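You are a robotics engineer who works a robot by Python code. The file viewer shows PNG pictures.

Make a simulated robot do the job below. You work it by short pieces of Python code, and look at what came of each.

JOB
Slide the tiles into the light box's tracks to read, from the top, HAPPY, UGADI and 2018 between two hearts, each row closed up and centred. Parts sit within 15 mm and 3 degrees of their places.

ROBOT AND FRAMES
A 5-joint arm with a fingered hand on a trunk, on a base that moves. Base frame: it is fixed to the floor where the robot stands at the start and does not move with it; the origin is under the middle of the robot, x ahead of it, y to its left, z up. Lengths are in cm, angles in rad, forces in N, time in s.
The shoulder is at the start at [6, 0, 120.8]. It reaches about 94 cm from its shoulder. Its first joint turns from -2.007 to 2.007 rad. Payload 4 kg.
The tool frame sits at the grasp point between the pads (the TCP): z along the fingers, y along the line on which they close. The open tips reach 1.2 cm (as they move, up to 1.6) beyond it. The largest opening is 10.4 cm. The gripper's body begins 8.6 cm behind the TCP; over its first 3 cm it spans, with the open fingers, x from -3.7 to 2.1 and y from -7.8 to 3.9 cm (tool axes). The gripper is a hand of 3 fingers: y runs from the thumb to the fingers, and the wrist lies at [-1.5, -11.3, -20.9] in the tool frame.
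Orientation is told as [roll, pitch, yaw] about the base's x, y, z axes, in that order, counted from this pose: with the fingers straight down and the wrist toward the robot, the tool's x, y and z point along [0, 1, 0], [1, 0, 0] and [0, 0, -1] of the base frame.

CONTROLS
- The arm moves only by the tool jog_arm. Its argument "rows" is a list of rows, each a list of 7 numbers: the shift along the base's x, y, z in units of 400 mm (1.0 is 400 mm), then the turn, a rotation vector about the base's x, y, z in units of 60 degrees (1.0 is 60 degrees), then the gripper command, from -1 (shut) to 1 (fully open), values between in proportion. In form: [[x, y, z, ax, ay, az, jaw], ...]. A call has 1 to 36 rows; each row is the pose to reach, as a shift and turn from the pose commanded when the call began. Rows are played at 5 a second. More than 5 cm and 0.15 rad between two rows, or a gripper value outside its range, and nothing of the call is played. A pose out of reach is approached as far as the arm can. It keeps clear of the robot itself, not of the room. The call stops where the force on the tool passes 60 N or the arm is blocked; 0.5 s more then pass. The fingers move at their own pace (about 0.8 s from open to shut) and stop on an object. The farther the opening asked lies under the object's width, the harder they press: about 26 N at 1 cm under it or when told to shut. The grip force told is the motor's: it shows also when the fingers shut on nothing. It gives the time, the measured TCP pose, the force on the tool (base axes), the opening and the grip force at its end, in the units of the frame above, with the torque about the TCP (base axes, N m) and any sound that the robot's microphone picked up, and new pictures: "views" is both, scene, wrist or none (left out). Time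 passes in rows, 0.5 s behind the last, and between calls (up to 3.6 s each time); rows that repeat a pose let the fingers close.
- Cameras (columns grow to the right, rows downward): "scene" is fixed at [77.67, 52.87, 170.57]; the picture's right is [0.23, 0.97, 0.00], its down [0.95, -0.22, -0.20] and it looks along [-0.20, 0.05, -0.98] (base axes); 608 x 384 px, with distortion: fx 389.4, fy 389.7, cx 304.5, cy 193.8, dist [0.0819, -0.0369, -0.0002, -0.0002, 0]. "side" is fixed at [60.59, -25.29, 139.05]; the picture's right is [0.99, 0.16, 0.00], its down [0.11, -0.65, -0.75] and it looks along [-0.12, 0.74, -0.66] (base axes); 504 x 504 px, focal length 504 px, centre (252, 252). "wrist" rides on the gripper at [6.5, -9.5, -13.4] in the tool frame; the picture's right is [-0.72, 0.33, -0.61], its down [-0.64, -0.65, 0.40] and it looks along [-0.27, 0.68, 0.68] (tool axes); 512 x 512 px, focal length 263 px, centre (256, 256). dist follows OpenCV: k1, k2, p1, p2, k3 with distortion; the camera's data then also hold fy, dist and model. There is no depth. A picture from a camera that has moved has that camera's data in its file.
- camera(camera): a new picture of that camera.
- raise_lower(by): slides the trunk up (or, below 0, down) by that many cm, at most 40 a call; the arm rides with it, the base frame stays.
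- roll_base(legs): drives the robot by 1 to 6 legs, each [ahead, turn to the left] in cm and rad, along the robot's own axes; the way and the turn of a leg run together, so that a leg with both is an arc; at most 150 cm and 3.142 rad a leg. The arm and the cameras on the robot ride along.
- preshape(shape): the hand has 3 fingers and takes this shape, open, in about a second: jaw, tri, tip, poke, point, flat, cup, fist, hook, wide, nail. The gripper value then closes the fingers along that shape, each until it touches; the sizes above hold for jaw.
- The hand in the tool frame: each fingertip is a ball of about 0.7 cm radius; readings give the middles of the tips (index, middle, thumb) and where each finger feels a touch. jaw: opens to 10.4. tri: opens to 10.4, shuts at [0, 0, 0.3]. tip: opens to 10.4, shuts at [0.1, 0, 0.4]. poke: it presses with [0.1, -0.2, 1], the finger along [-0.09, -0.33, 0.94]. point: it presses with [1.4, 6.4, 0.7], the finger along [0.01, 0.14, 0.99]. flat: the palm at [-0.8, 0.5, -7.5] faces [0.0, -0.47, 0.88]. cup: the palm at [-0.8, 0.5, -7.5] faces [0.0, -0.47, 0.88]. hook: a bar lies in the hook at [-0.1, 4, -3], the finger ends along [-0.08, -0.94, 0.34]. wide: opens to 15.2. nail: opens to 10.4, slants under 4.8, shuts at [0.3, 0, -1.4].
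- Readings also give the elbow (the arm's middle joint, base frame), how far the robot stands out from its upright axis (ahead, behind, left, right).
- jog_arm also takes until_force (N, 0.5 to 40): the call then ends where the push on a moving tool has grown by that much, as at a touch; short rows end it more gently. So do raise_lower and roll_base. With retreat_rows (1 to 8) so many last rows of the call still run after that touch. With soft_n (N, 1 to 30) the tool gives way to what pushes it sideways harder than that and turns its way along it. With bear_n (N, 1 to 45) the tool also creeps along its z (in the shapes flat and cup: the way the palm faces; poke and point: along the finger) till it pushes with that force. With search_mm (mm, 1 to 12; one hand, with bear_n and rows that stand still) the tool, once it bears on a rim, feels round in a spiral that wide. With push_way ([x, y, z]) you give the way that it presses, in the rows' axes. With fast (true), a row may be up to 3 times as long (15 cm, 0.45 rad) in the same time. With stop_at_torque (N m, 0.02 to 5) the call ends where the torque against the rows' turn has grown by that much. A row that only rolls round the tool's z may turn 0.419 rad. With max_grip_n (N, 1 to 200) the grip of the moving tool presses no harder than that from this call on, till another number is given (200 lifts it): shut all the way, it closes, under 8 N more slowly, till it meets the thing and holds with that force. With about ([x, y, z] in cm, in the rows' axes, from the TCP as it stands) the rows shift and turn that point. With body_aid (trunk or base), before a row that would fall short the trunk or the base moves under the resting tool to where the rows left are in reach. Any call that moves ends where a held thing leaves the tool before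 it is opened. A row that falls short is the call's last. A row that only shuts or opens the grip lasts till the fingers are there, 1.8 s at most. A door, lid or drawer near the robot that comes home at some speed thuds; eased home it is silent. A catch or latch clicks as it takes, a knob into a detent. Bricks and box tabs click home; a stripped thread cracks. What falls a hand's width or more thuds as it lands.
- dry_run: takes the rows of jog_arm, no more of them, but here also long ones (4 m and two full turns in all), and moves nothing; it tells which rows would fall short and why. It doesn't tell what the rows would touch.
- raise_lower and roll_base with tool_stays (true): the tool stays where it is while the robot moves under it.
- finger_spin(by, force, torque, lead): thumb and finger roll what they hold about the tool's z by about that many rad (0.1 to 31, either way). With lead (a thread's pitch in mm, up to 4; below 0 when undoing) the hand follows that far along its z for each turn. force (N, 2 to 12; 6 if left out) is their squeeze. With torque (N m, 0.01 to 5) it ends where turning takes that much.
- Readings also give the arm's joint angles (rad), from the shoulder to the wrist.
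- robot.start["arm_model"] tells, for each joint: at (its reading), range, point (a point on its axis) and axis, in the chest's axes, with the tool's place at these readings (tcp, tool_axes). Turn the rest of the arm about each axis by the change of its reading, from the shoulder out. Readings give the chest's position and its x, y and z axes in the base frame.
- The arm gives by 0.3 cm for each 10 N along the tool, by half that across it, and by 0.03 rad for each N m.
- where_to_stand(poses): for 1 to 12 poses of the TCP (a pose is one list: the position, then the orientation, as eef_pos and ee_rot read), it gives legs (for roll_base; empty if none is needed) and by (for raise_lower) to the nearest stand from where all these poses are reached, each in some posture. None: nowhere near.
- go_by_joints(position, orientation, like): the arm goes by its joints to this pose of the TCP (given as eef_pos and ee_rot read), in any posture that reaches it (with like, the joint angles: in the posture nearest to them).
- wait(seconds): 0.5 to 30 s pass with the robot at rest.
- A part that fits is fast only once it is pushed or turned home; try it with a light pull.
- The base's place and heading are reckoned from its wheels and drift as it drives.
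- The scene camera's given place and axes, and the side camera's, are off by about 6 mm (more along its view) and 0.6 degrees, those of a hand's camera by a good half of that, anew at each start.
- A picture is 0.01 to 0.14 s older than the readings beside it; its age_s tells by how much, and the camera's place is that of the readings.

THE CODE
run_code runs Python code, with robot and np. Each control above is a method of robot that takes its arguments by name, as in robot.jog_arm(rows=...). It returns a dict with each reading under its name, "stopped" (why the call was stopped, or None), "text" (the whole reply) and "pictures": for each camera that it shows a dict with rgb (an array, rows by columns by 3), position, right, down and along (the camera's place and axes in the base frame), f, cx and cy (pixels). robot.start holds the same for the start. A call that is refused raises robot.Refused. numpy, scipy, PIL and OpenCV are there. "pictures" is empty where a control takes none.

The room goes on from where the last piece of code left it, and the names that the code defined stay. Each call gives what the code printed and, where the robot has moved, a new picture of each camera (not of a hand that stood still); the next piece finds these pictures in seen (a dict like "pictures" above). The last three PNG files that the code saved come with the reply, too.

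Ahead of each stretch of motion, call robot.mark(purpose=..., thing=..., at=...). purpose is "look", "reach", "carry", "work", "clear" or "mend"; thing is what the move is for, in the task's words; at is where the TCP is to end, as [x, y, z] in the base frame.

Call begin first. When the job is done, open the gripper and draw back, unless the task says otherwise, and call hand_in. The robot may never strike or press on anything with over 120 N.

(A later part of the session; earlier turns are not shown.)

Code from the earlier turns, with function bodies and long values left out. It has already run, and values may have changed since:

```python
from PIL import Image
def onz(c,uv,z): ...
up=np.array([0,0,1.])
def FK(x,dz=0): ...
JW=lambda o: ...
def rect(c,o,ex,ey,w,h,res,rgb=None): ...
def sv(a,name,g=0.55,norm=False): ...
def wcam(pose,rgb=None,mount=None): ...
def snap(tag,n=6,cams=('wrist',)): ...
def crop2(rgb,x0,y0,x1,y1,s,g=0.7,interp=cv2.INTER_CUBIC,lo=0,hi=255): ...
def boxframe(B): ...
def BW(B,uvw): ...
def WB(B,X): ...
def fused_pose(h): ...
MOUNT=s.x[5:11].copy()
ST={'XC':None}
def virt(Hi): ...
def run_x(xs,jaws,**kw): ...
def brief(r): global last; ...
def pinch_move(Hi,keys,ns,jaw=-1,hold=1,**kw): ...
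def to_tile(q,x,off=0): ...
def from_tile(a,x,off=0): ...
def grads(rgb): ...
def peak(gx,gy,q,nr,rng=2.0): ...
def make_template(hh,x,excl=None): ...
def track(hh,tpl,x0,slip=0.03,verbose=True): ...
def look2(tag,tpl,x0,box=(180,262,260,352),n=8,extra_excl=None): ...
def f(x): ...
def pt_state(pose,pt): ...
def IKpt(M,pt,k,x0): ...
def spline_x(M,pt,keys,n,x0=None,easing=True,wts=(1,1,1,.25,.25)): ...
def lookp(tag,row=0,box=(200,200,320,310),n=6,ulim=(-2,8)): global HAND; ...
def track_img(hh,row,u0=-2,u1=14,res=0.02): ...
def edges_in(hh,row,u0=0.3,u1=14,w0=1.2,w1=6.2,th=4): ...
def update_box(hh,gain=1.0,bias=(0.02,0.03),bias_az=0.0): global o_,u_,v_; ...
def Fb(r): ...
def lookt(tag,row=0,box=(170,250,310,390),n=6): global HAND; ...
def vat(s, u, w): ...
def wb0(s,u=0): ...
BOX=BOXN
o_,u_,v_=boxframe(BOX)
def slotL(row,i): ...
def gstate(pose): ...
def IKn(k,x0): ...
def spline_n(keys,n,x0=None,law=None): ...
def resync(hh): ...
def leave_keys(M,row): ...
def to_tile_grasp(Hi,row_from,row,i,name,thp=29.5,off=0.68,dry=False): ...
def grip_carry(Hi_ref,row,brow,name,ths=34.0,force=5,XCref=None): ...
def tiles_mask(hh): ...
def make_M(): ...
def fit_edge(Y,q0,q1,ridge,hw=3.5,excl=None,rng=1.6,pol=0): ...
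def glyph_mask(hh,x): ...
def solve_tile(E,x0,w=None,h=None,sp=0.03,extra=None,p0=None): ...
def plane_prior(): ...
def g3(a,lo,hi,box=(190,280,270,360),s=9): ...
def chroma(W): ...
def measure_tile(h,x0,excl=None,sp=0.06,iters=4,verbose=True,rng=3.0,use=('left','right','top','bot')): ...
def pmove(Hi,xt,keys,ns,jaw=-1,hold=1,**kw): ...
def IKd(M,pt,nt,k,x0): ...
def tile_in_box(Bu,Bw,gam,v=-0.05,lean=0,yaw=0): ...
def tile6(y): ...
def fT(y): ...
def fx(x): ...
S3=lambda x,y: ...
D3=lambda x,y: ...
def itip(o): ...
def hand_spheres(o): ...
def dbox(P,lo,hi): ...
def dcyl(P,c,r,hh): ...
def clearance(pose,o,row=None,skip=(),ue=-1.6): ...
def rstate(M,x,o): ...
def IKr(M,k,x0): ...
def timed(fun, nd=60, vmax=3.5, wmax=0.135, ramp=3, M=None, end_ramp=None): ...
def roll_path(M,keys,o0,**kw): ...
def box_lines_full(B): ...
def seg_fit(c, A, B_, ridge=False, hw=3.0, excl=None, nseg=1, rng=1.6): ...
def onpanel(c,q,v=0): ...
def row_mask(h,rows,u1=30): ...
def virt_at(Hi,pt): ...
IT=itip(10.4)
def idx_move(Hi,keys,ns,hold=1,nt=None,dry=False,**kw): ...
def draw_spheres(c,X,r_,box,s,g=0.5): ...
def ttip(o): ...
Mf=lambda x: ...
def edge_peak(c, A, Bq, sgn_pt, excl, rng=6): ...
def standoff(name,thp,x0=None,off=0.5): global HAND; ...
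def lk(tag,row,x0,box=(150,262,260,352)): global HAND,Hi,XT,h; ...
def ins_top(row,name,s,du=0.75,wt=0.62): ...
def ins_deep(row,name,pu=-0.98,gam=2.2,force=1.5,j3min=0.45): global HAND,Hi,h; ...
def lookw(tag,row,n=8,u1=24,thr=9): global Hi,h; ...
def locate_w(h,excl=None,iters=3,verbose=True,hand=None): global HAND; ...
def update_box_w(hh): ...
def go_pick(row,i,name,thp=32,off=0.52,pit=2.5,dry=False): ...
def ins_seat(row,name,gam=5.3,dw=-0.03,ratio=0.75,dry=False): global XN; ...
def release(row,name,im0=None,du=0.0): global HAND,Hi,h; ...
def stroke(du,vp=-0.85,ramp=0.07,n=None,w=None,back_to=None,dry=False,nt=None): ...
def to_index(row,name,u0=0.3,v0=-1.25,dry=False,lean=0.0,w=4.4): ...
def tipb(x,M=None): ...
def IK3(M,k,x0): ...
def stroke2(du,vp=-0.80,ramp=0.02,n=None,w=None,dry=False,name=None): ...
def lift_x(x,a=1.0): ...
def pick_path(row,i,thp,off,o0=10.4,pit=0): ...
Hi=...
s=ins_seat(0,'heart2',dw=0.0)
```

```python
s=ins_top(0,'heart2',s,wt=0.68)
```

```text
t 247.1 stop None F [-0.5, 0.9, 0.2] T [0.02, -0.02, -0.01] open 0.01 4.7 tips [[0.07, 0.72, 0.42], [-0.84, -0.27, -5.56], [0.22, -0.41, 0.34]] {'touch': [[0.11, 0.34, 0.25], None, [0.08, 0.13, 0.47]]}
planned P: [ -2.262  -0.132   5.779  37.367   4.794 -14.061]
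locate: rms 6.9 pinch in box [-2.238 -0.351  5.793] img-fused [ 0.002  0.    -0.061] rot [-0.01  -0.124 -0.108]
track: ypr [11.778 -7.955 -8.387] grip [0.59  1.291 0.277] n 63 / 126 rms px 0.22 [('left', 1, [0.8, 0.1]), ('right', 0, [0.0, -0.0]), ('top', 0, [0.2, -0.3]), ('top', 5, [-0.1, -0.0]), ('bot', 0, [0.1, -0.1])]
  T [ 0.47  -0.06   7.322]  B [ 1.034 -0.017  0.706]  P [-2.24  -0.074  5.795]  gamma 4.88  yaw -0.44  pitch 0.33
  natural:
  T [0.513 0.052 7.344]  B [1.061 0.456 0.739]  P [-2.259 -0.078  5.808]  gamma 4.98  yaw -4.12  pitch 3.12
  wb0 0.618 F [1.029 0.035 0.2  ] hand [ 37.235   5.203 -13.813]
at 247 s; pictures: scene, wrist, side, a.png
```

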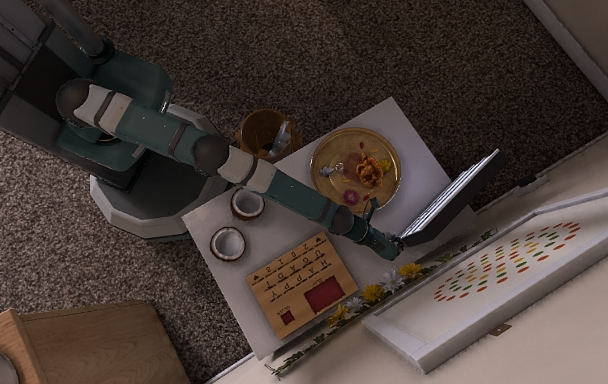

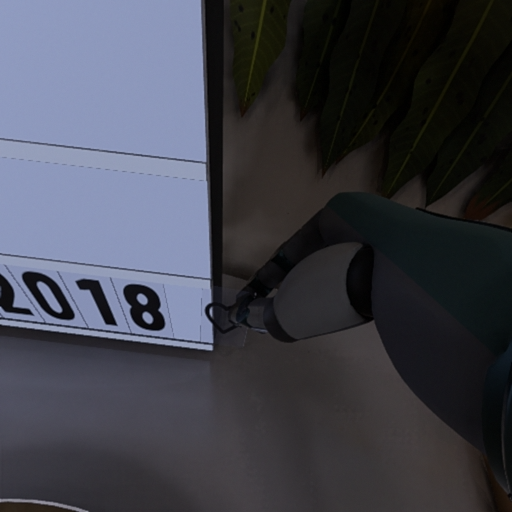

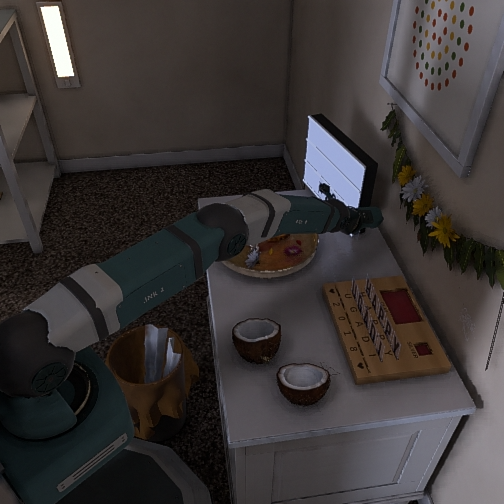

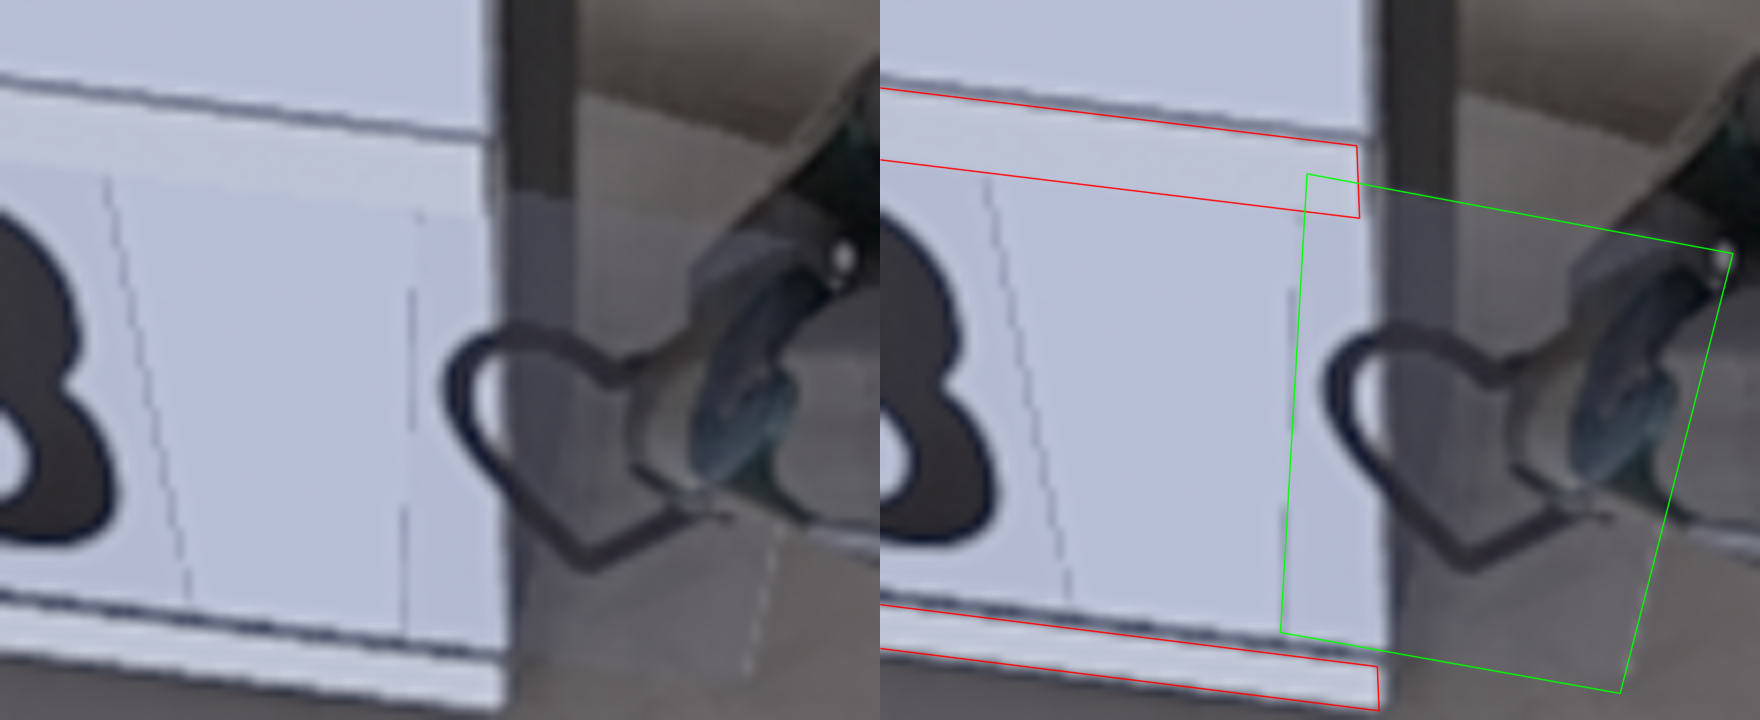

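```python
FLOOR=0.645
im0=ins_deep(0,'heart2',pu=-0.9,gam=2.2); sv(im0,'b.png')
for t in last['fingertips']: print(WB(BOX,Hi[0]+Hi[1]@np.array(t)))
```

```text
pitch 5.202576178996742 -> 5.202576178996742
t 248.6 stop None F [-0.5, 0.1, -0.2] T [-0.01, -0.02, 0.0] open 0.01 1.2 tips [[-0.02, 0.74, 0.41], [-0.85, -0.4, -5.1], [0.01, -0.49, 0.31]] {'touch': [[0.12, 0.31, 0.37], None, [0.02, 0.07, 0.46]]}
planned P: [ -0.9    -0.11    6.014  34.451   5.203 -11.047]
locate: rms 6.7 pinch in box [-0.865 -0.418  6.032] img-fused [0.096 0.021 0.027] rot [ 0.001 -0.099 -0.13 ]
P [ -0.917  -0.15    6.056  34.462   5.099 -11.11 ]
[-1.105  0.261  6.036]
[-4.547 -1.941  9.992]
[-0.898 -0.956  6.026]
at 249 s; pictures: scene, wrist, side, b.png
```

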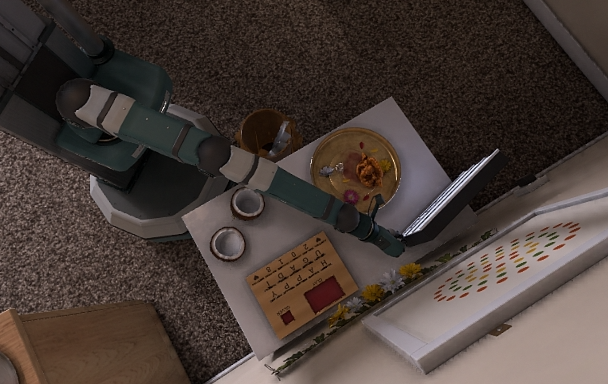

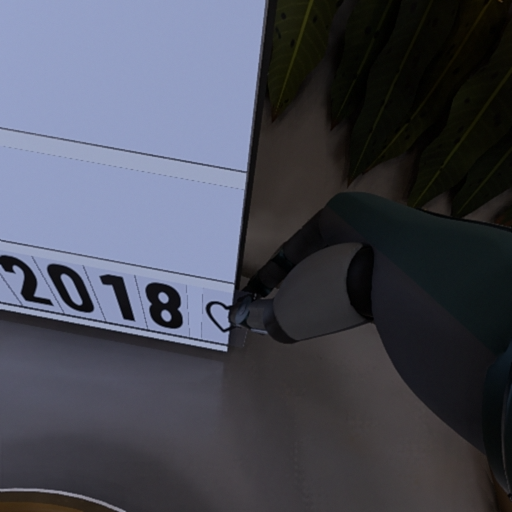

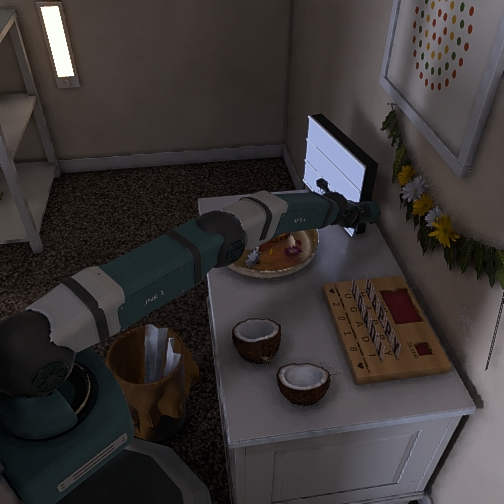

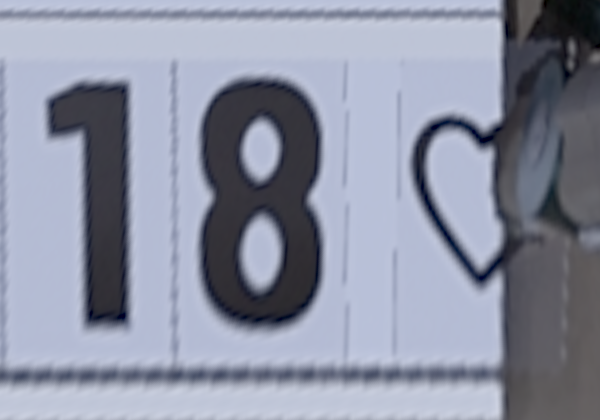

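```python
release(0,'right heart',im0,du=0.15)
```

```text
t 250.3 stop None F [-0.2, -1.3, -0.7] T [0.03, 0.01, -0.02] open 0.57 0.1 tips [[0.12, 1.12, 0.46], [-0.92, -0.42, -4.84], [0.01, -1.15, 0.32]] {'mean force': [-0.12, -0.09, -0.2]}
locate: rms 6.6 pinch in box [-0.735 -0.425  6.002] img-fused [ 0.058  0.029 -0.076] rot [ 0.011 -0.187 -0.1  ]
[ -0.735  -0.425   6.002  34.485   5.14  -11.034]
at 250 s; pictures: scene, wrist, side, b.png
```

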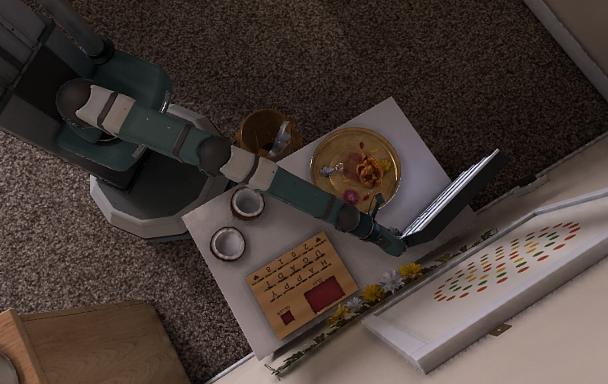

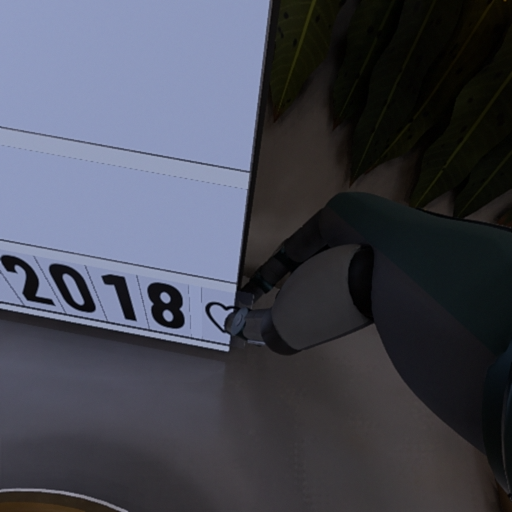

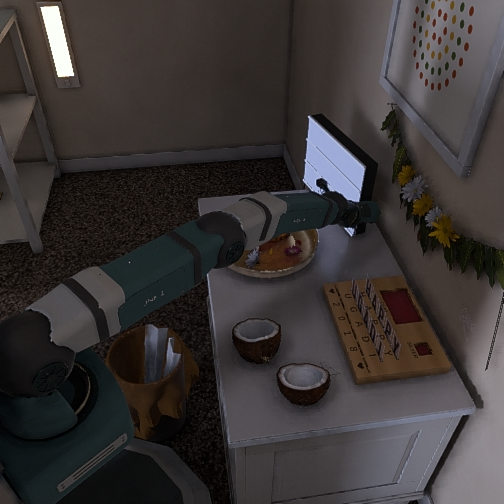

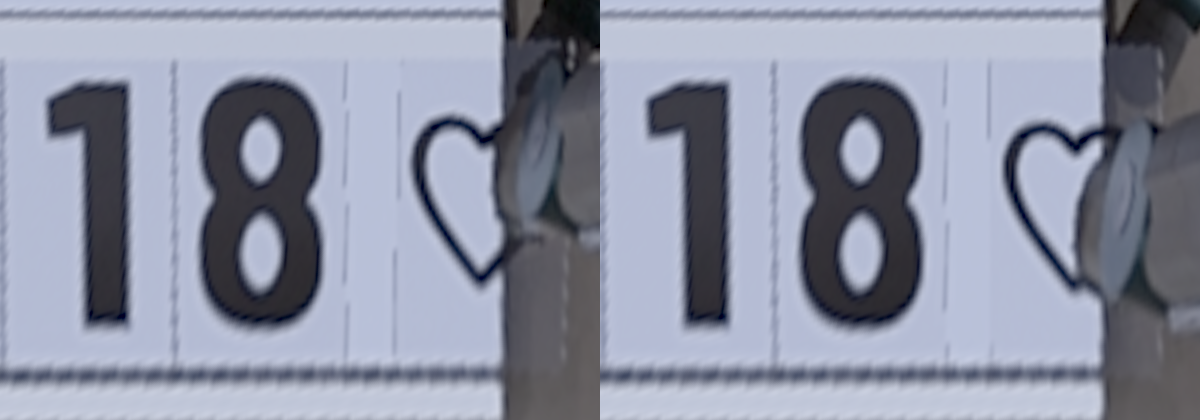

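```python
def vprof(u,vp=-0.81): return np.interp(u,[-2.0,-1.0,-0.4,0.6],[-0.55,-0.72,-0.83,vp])
def to_edge(row,name,ue=-1.25,j3=0.69,j5=-1.66,w=4.0,dry=False,lean=0.0):
    M=virt(Hi); z=7.16*row; k0=rstate(M,ST['XC'],0.8); u0=ue-1.25-0.55*lean
    xd=IK3(M,np.array([u0,-0.55,w+z]),np.array([-0.05,1.3,j3,0.3,j5])); kd=rstate(M,xd,10.4)
    J=lambda f:k0[4]+(kd[4]-k0[4])*f; F_=lambda f:k0[3]+(kd[3]-k0[3])*f; a=lean
    keys=[(k0[0]-1.1-.2*a,k0[1]+0.25,k0[2]+0.4+.3*a,k0[3],J(0.02),2.2),(ue-1.9-a,0.7,z+6.5+.3*a,F_(.1),J(.15),3.8),(ue-2.2-a,0.0,z+5.7,F_(.45),J(.48),7.0),(u0-0.45-.2*a,-0.5,z+w+0.5,F_(.8),J(.8),10),kd]
    xs,os_=roll_path(M,keys,0.8,ramp=2,end_ramp=4)
    cl=[clearance(M(x),o_r,row,ue=ue-a)[:2] for x,o_r in zip(xs,os_)]; print(len(xs),'rows',[c_[0] for c_ in cl],'other',sorted([[c__ for c__ in clearance(M(x),o_r) if c__[1] not in('panel','lips')][0] for x,o_r in zip(xs,os_)])[:2])
    if dry: return xs,os_
    robot.mark(purpose='reach',thing=name,at=[float(v) for v in FK(xs[-1])[0]])
    run_x(xs,[JW(o_r) for o_r in os_])
def push_to(row,uend,name=None,vp=-0.81,n=None,w=4.0,dry=False,M=None,x=None):
    # uend: where the last tile's trailing edge is to stand
    M=M or virt_at(Hi,IT); x=ST['XC'] if x is None else x; k0=tipb(x,M); du=uend-0.35-k0[0]; w=w+7.16*row
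    n=n or int(round(3+du*1.0)); f=(1-np.cos(np.arange(1,n+1)/n*np.pi))/2; xs=[]
    for j,a in enumerate(f):
        u=k0[0]+du*a; b=max(0,1-(j+1)/2.5); x=IK3(M,np.array([u,vprof(u,vp)+b*(k0[1]-vprof(k0[0],vp)),w+b*(k0[2]-w)]),x); xs.append(x)
    print(len(xs),'rows, end',x,'n',M(x)[1].T@v_,clearance(M(x),10.4,skip=[('panel','itip')])[:4])
    if dry: return xs
    robot.mark(purpose='work',thing=name,at=[float(v) for v in FK(xs[-1])[0]])
    return run_x(xs,1.0)
xs,os_=to_edge(0,'right heart',dry=True); M=virt(Hi)
for x,o_r in zip(xs,os_): p,R=M(x); print(WB(BOX,p+R@itip(o_r)),WB(BOX,p+R@ttip(o_r)),round(o_r,1),x)
x2=push_to(0,4.74,dry=True,M=M,x=xs[-1])
for x in x2: print(tipb(x,M),x,clearance(M(x),10.4)[:3])
```

```text
21 rows [(0.09, 'tile', 'itip'), (0.75, 'tile', 'itip'), (1.14, 'tile', 'itip'), (1.3, 'tile', 'itip'), (1.37, 'tile', 'itip'), (1.4, 'tile', 'itip'), (1.4, 'tile', 'iDIP'), (1.26, 'tile', 'iDIP'), (1.17, 'tile', 'iDIP'), (1.14, 'tile', 'iDIP'), (1.16, 'tile', 'iDIP'), (1.22, 'tile', 'iDIP'), (1.22, 'tile', 'itip'), (1.11, 'tile', 'itip'), (1.01, 'tile', 'itip'), (0.9, 'tile', 'itip'), (0.79, 'tile', 'itip'), (0.68, 'tile', 'itip'), (0.6, 'tile', 'itip'), (0.55, 'tile', 'itip'), (0.54, 'tile', 'itip')] other [(2.23, 'leaves', 'mPIP'), (2.46, 'leaves', 'mPIP')]
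[-1.78   0.648  6.374] [-1.216 -2.297  5.988] 1.8 [-0.003  1.404  0.629  0.181  0.765]
[-2.584  0.697  6.479] [-2.101 -3.344  5.794] 2.8 [0.002 1.363 0.703 0.151 0.659]
[-3.006  0.7    6.497] [-2.928 -3.926  5.514] 3.4 [0.003 1.347 0.723 0.153 0.52 ]
[-3.181  0.696  6.496] [-3.652 -4.454  5.231] 4.0 [0.002 1.338 0.734 0.159 0.384]
[-3.27   0.634  6.435] [-4.433 -4.985  4.918] 4.6 [0.001 1.328 0.747 0.164 0.247]
[-3.34   0.517  6.318] [-5.313 -5.451  4.616] 5.1 [-0.001  1.318  0.762  0.166  0.111]
[-3.392  0.369  6.163] [-6.273 -5.826  4.36 ] 5.6 [-0.003  1.309  0.778  0.169 -0.026]
[-3.428  0.214  5.987] [-7.293 -6.089  4.183] 6.2 [-0.005  1.3    0.793  0.171 -0.162]
[-3.447  0.072  5.808] [-8.353 -6.22   4.111] 6.7 [-0.006  1.292  0.806  0.175 -0.299]
[-3.446 -0.038  5.636] [-9.435 -6.207  4.167] 7.2 [-0.007  1.286  0.817  0.18  -0.435]
[-3.404 -0.146  5.438] [-10.536  -6.108   4.323] 7.8 [-0.008  1.28   0.827  0.184 -0.572]
[-3.324 -0.255  5.215] [-11.608  -5.887   4.604] 8.4 [-0.008  1.276  0.834  0.19  -0.709]
[-3.22  -0.355  4.983] [-12.576  -5.495   5.036] 9.1 [-0.009  1.273  0.837  0.199 -0.846]
[-3.104 -0.436  4.761] [-13.35   -4.911   5.622] 9.6 [-0.01   1.274  0.832  0.212 -0.983]
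[-2.989 -0.489  4.563] [-13.843  -4.14    6.339] 9.9 [-0.011  1.279  0.817  0.231 -1.12 ]
[-2.882 -0.514  4.399] [-13.964  -3.217   7.125] 10.1 [-0.014  1.291  0.789  0.255 -1.255]
[-2.763 -0.532  4.252] [-13.839  -2.27    7.949] 10.3 [-0.017  1.305  0.757  0.281 -1.39 ]
[-2.652 -0.544  4.135] [-13.559  -1.455   8.688] 10.4 [-0.02   1.317  0.728  0.304 -1.508]
[-2.568 -0.549  4.058] [-13.259  -0.889   9.217] 10.4 [-0.023  1.327  0.707  0.321 -1.593]
[-2.517 -0.55   4.014] [-13.039  -0.558   9.53 ] 10.4 [-0.024  1.332  0.694  0.331 -1.643]
[-2.5  -0.55  4.  ] [-12.959  -0.45    9.634] 10.4 [-0.025  1.334  0.69   0.334 -1.66 ]
10 rows, end [-0.097  1.389  0.69   0.094 -1.66 ] n [-0.451  0.016  0.892] [(1.06, 'lips', 'mPIP'), (1.29, 'panel', 'mPIP'), (2.63, 'ganesha', 'body'), (3.18, 'plate', 'iMCP')]
[-2.331 -0.55   4.   ] [-0.027  1.335  0.69   0.329 -1.66 ] [(1.53, 'panel', 'itip'), (2.33, 'lips', 'mPIP'), (2.95, 'leaves', 'ttip')]
[-1.842 -0.577  4.   ] [-0.032  1.338  0.69   0.316 -1.66 ] [(1.06, 'panel', 'itip'), (1.93, 'lips', 'mPIP'), (3.08, 'leaves', 'ttip')]
[-1.08  -0.706  4.   ] [-0.041  1.342  0.69   0.301 -1.66 ] [(0.4, 'panel', 'itip'), (1.4, 'lips', 'mPIP'), (3.25, 'table', 'itip')]
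[-0.12  -0.824  4.   ] [-0.051  1.347  0.69   0.277 -1.66 ] [(-0.03, 'panel', 'itip'), (0.92, 'lips', 'mPIP'), (3.25, 'table', 'itip')]
[ 0.945 -0.81   4.   ] [-0.062  1.355  0.69   0.239 -1.66 ] [(-0.04, 'panel', 'itip'), (0.73, 'lips', 'mPIP'), (3.25, 'table', 'itip')]
[ 2.01 -0.81  4.  ] [-0.073  1.364  0.69   0.199 -1.66 ] [(-0.04, 'panel', 'itip'), (0.83, 'lips', 'mPIP'), (3.25, 'table', 'itip')]
[ 2.97 -0.81  4.  ] [-0.083  1.373  0.69   0.159 -1.66 ] [(-0.04, 'panel', 'itip'), (0.92, 'lips', 'mPIP'), (3.25, 'table', 'itip')]
[ 3.732 -0.81   4.   ] [-0.09   1.382  0.69   0.126 -1.66 ] [(-0.04, 'panel', 'itip'), (0.99, 'lips', 'mPIP'), (2.98, 'ganesha', 'body')]
[ 4.221 -0.81   4.   ] [-0.095  1.387  0.69   0.102 -1.66 ] [(-0.04, 'panel', 'itip'), (1.04, 'lips', 'mPIP'), (2.72, 'ganesha', 'body')]
[ 4.39 -0.81  4.  ] [-0.097  1.389  0.69   0.094 -1.66 ] [(-0.04, 'panel', 'itip'), (1.06, 'lips', 'mPIP'), (2.63, 'ganesha', 'body')]
at 250 s; pictures: none, as the robot has not moved
```

```python
to_edge(0,'right heart'); h,Hi=lookw('heart2 edge',0,u1=26)
```

```text
21 rows [(0.09, 'tile', 'itip'), (0.75, 'tile', 'itip'), (1.14, 'tile', 'itip'), (1.3, 'tile', 'itip'), (1.37, 'tile', 'itip'), (1.4, 'tile', 'itip'), (1.4, 'tile', 'iDIP'), (1.26, 'tile', 'iDIP'), (1.17, 'tile', 'iDIP'), (1.14, 'tile', 'iDIP'), (1.16, 'tile', 'iDIP'), (1.22, 'tile', 'iDIP'), (1.22, 'tile', 'itip'), (1.11, 'tile', 'itip'), (1.01, 'tile', 'itip'), (0.9, 'tile', 'itip'), (0.79, 'tile', 'itip'), (0.68, 'tile', 'itip'), (0.6, 'tile', 'itip'), (0.55, 'tile', 'itip'), (0.54, 'tile', 'itip')] other [(2.23, 'leaves', 'mPIP'), (2.46, 'leaves', 'mPIP')]
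t 255.0 stop None F [-0.6, 0.1, 0.3] T [0.01, 0.02, 0.02] open 10.0 0.0 tips [[0.0, 5.37, 0.31], [-0.92, -0.42, -4.84], [0.01, -5.93, 0.14]] {}
locate_w: tip [-2.38  -0.598  4.046] (edges only -0.63 ) img-fused [ 0.059  0.016 -0.021] dz -0.07 rot [ 0.049 -0.329 -0.45 ] rms 5.0 n 11
edges [(2.17, 19.6), (3.09, 18.6), (6.51, 21.5), (9.95, 19.8), (13.35, 14.2), (16.83, 15.2), (20.23, 10.2)] F [ 0.395 -0.463  0.3  ] touch None
at 255 s; pictures: scene, wrist, side, b.png
```

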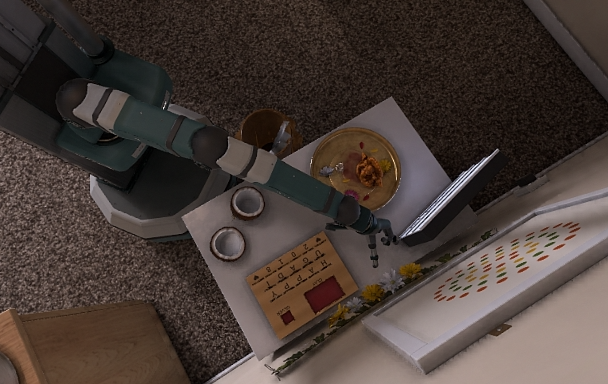

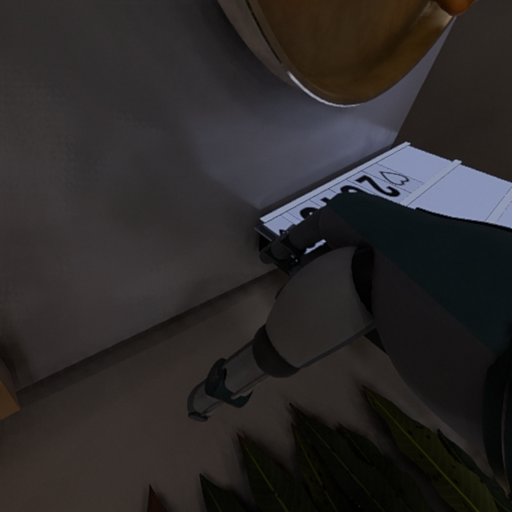

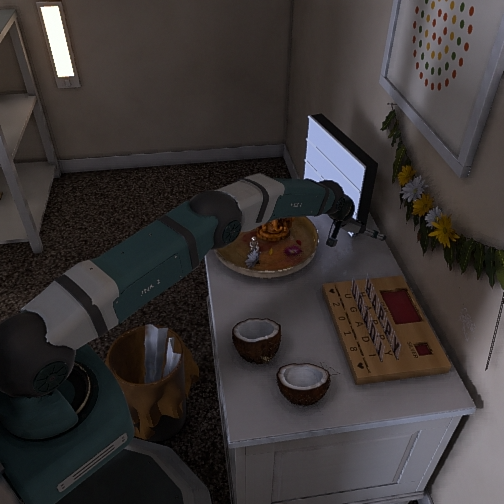

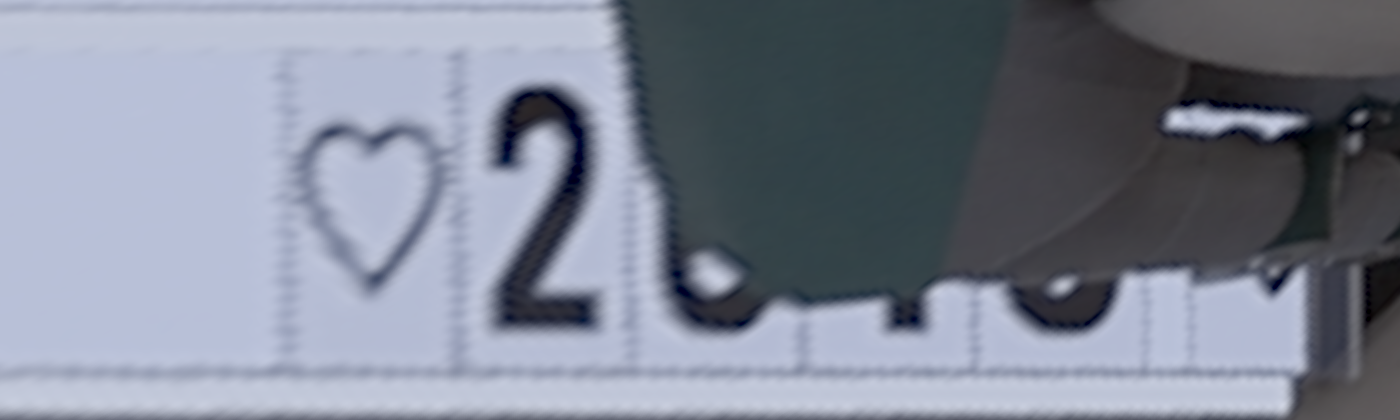

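```python
im=rect(h['wi'],BW(BOX,(32,-0.1,16)),-u_,-up,35,17,0.025); sv(im,'b.png')
Image.fromarray(crop2(h['w']['rgb'],240,120,512,300,5,0.6)).save('a.png')
```

```text
at 255 s; pictures: b.png, a.png
```

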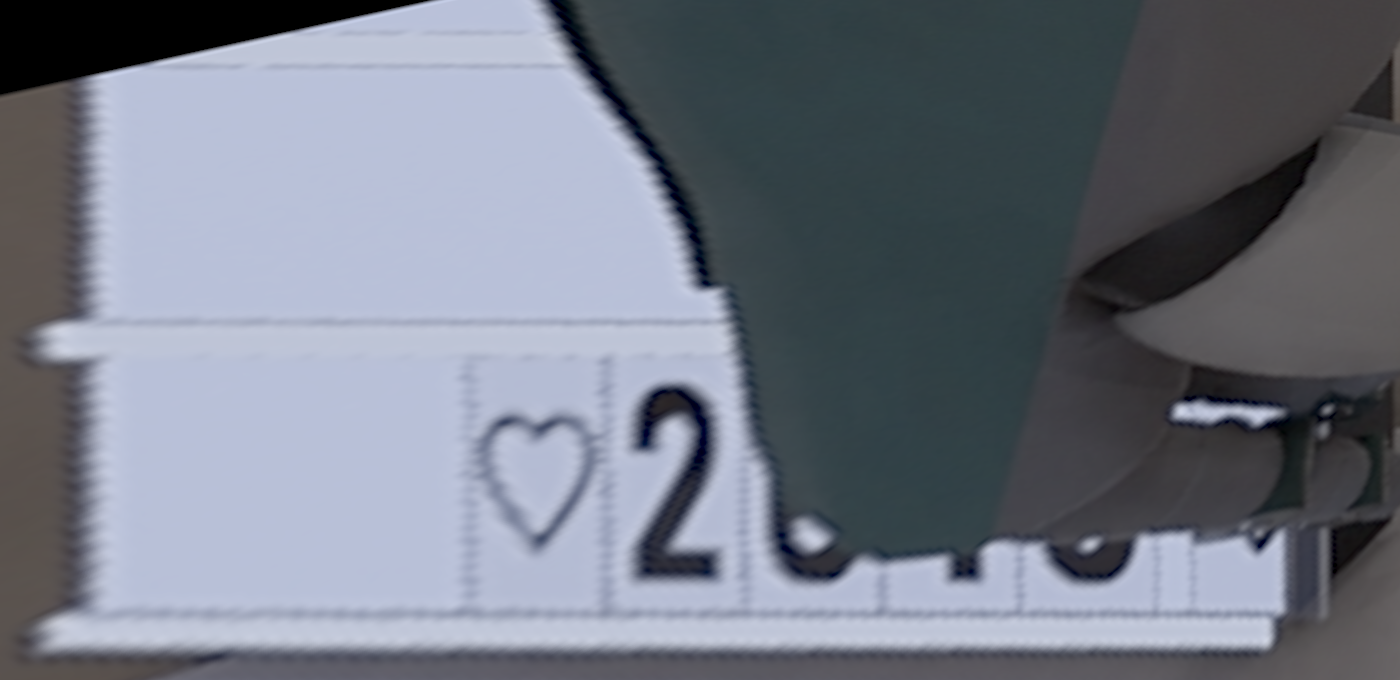

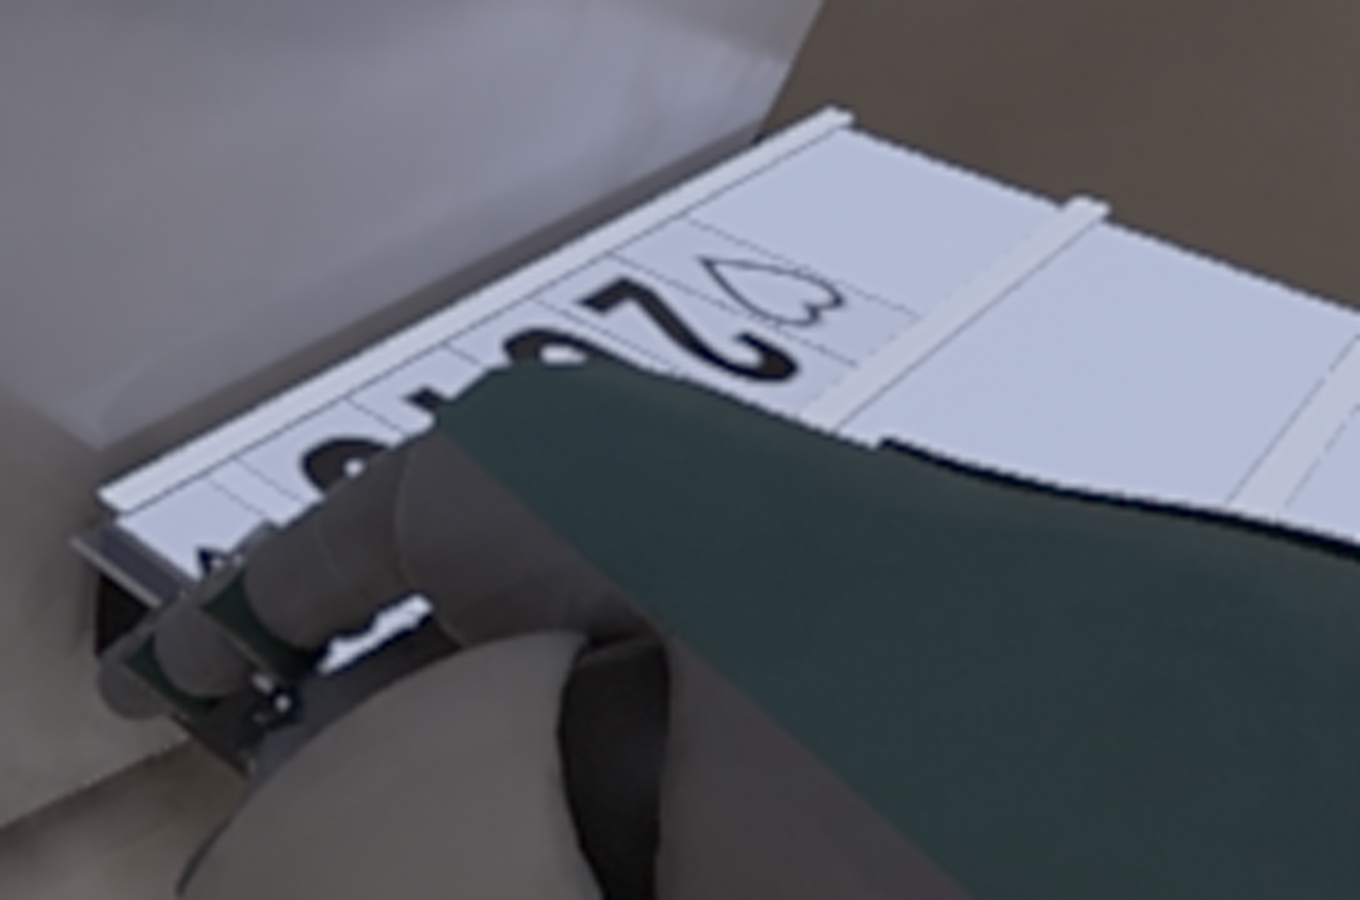

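```python
push_to(0,4.66,'bottom row')
h,Hi=lookw('row0 pushed',0,u1=30)
```

```text
10 rows, end [-0.095  1.389  0.69   0.098 -1.66 ] n [-0.452  0.028  0.892] [(1.09, 'lips', 'mPIP'), (1.32, 'panel', 'mPIP'), (2.59, 'ganesha', 'body'), (3.13, 'plate', 'iMCP')]
t 257.4 stop None F [0.0, -0.1, -0.9] T [0.01, -0.02, -0.02] open 10.4 0.1 tips [[-0.01, 5.93, 0.19], [-0.92, -0.42, -4.84], [0.01, -5.93, 0.14]] {'touch': [[-0.52, 6.71, 0.49], None, None]}
locate_w: tip [ 2.981 -0.76   3.945] (edges only -0.82 ) img-fused [-1.171  0.066  0.007] dz 0.14 rot [-0.575 -0.607 -0.054] rms 14.5 n 5
edges [(7.39, 31.9), (10.71, 25.6), (12.43, 11.3), (13.97, 24.2), (17.15, 15.8), (20.33, 15.0)] F [-0.086 -0.052 -0.9  ] touch [[-0.52, 6.71, 0.49], None, None]
at 257 s; pictures: scene, wrist, side, b.png
```

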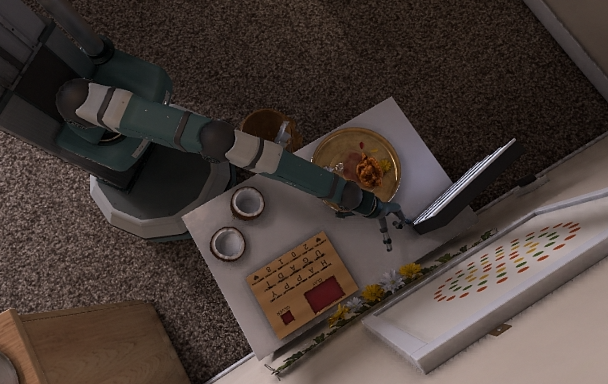

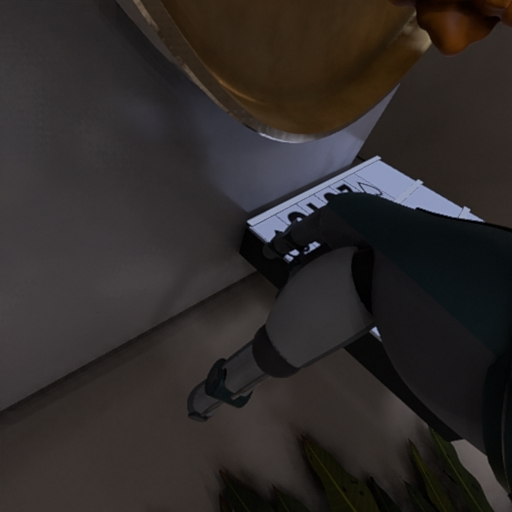

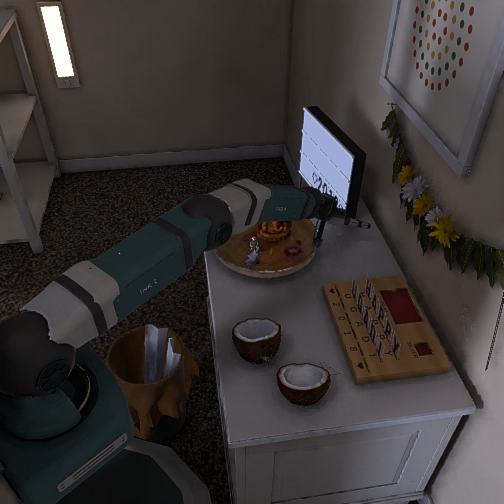

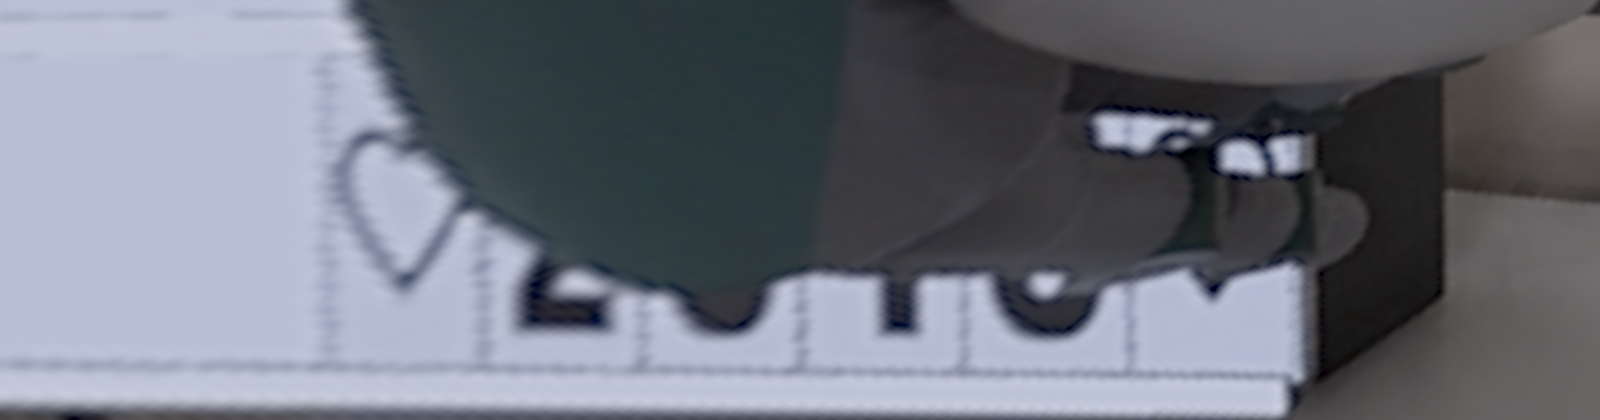

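```python
BOXP=dict(BOX)
hb=snap('box moved',8,cams=('wrist','scene','side'))
def setbox(B,du,dv,daz=0):
    global o_,u_,v_
    X=BW(B,(du,dv,0)); BOX['x'],BOX['y']=X[0],X[1]; BOX['az']=B['az']+np.radians(daz); o_,u_,v_=boxframe(BOX)
c=wcam(fused_pose(hb),hb['w']['rgb'],MOUNT)
for q,w in (((247,223),0.0),((379,156),0.0)):
    X=onz(c,np.array(q,float),BOX['z']+w); print(q,WB(BOXP,X))
Image.fromarray(crop2(hb['w']['rgb'],220,130,512,330,5,0.6)).save('a.png')
Image.fromarray(crop2(hb['cams']['scene']['rgb'],340,90,560,290,6,0.6)).save('b.png')
Image.fromarray(crop2(hb['cams']['side']['rgb'],260,90,420,270,7,0.6)).save('c.png')
```

```text
(247, 223) [ 5.378 -0.214  0.   ]
(379, 156) [36.798  0.863  0.   ]
at 257 s; pictures: a.png, b.png, c.png
```

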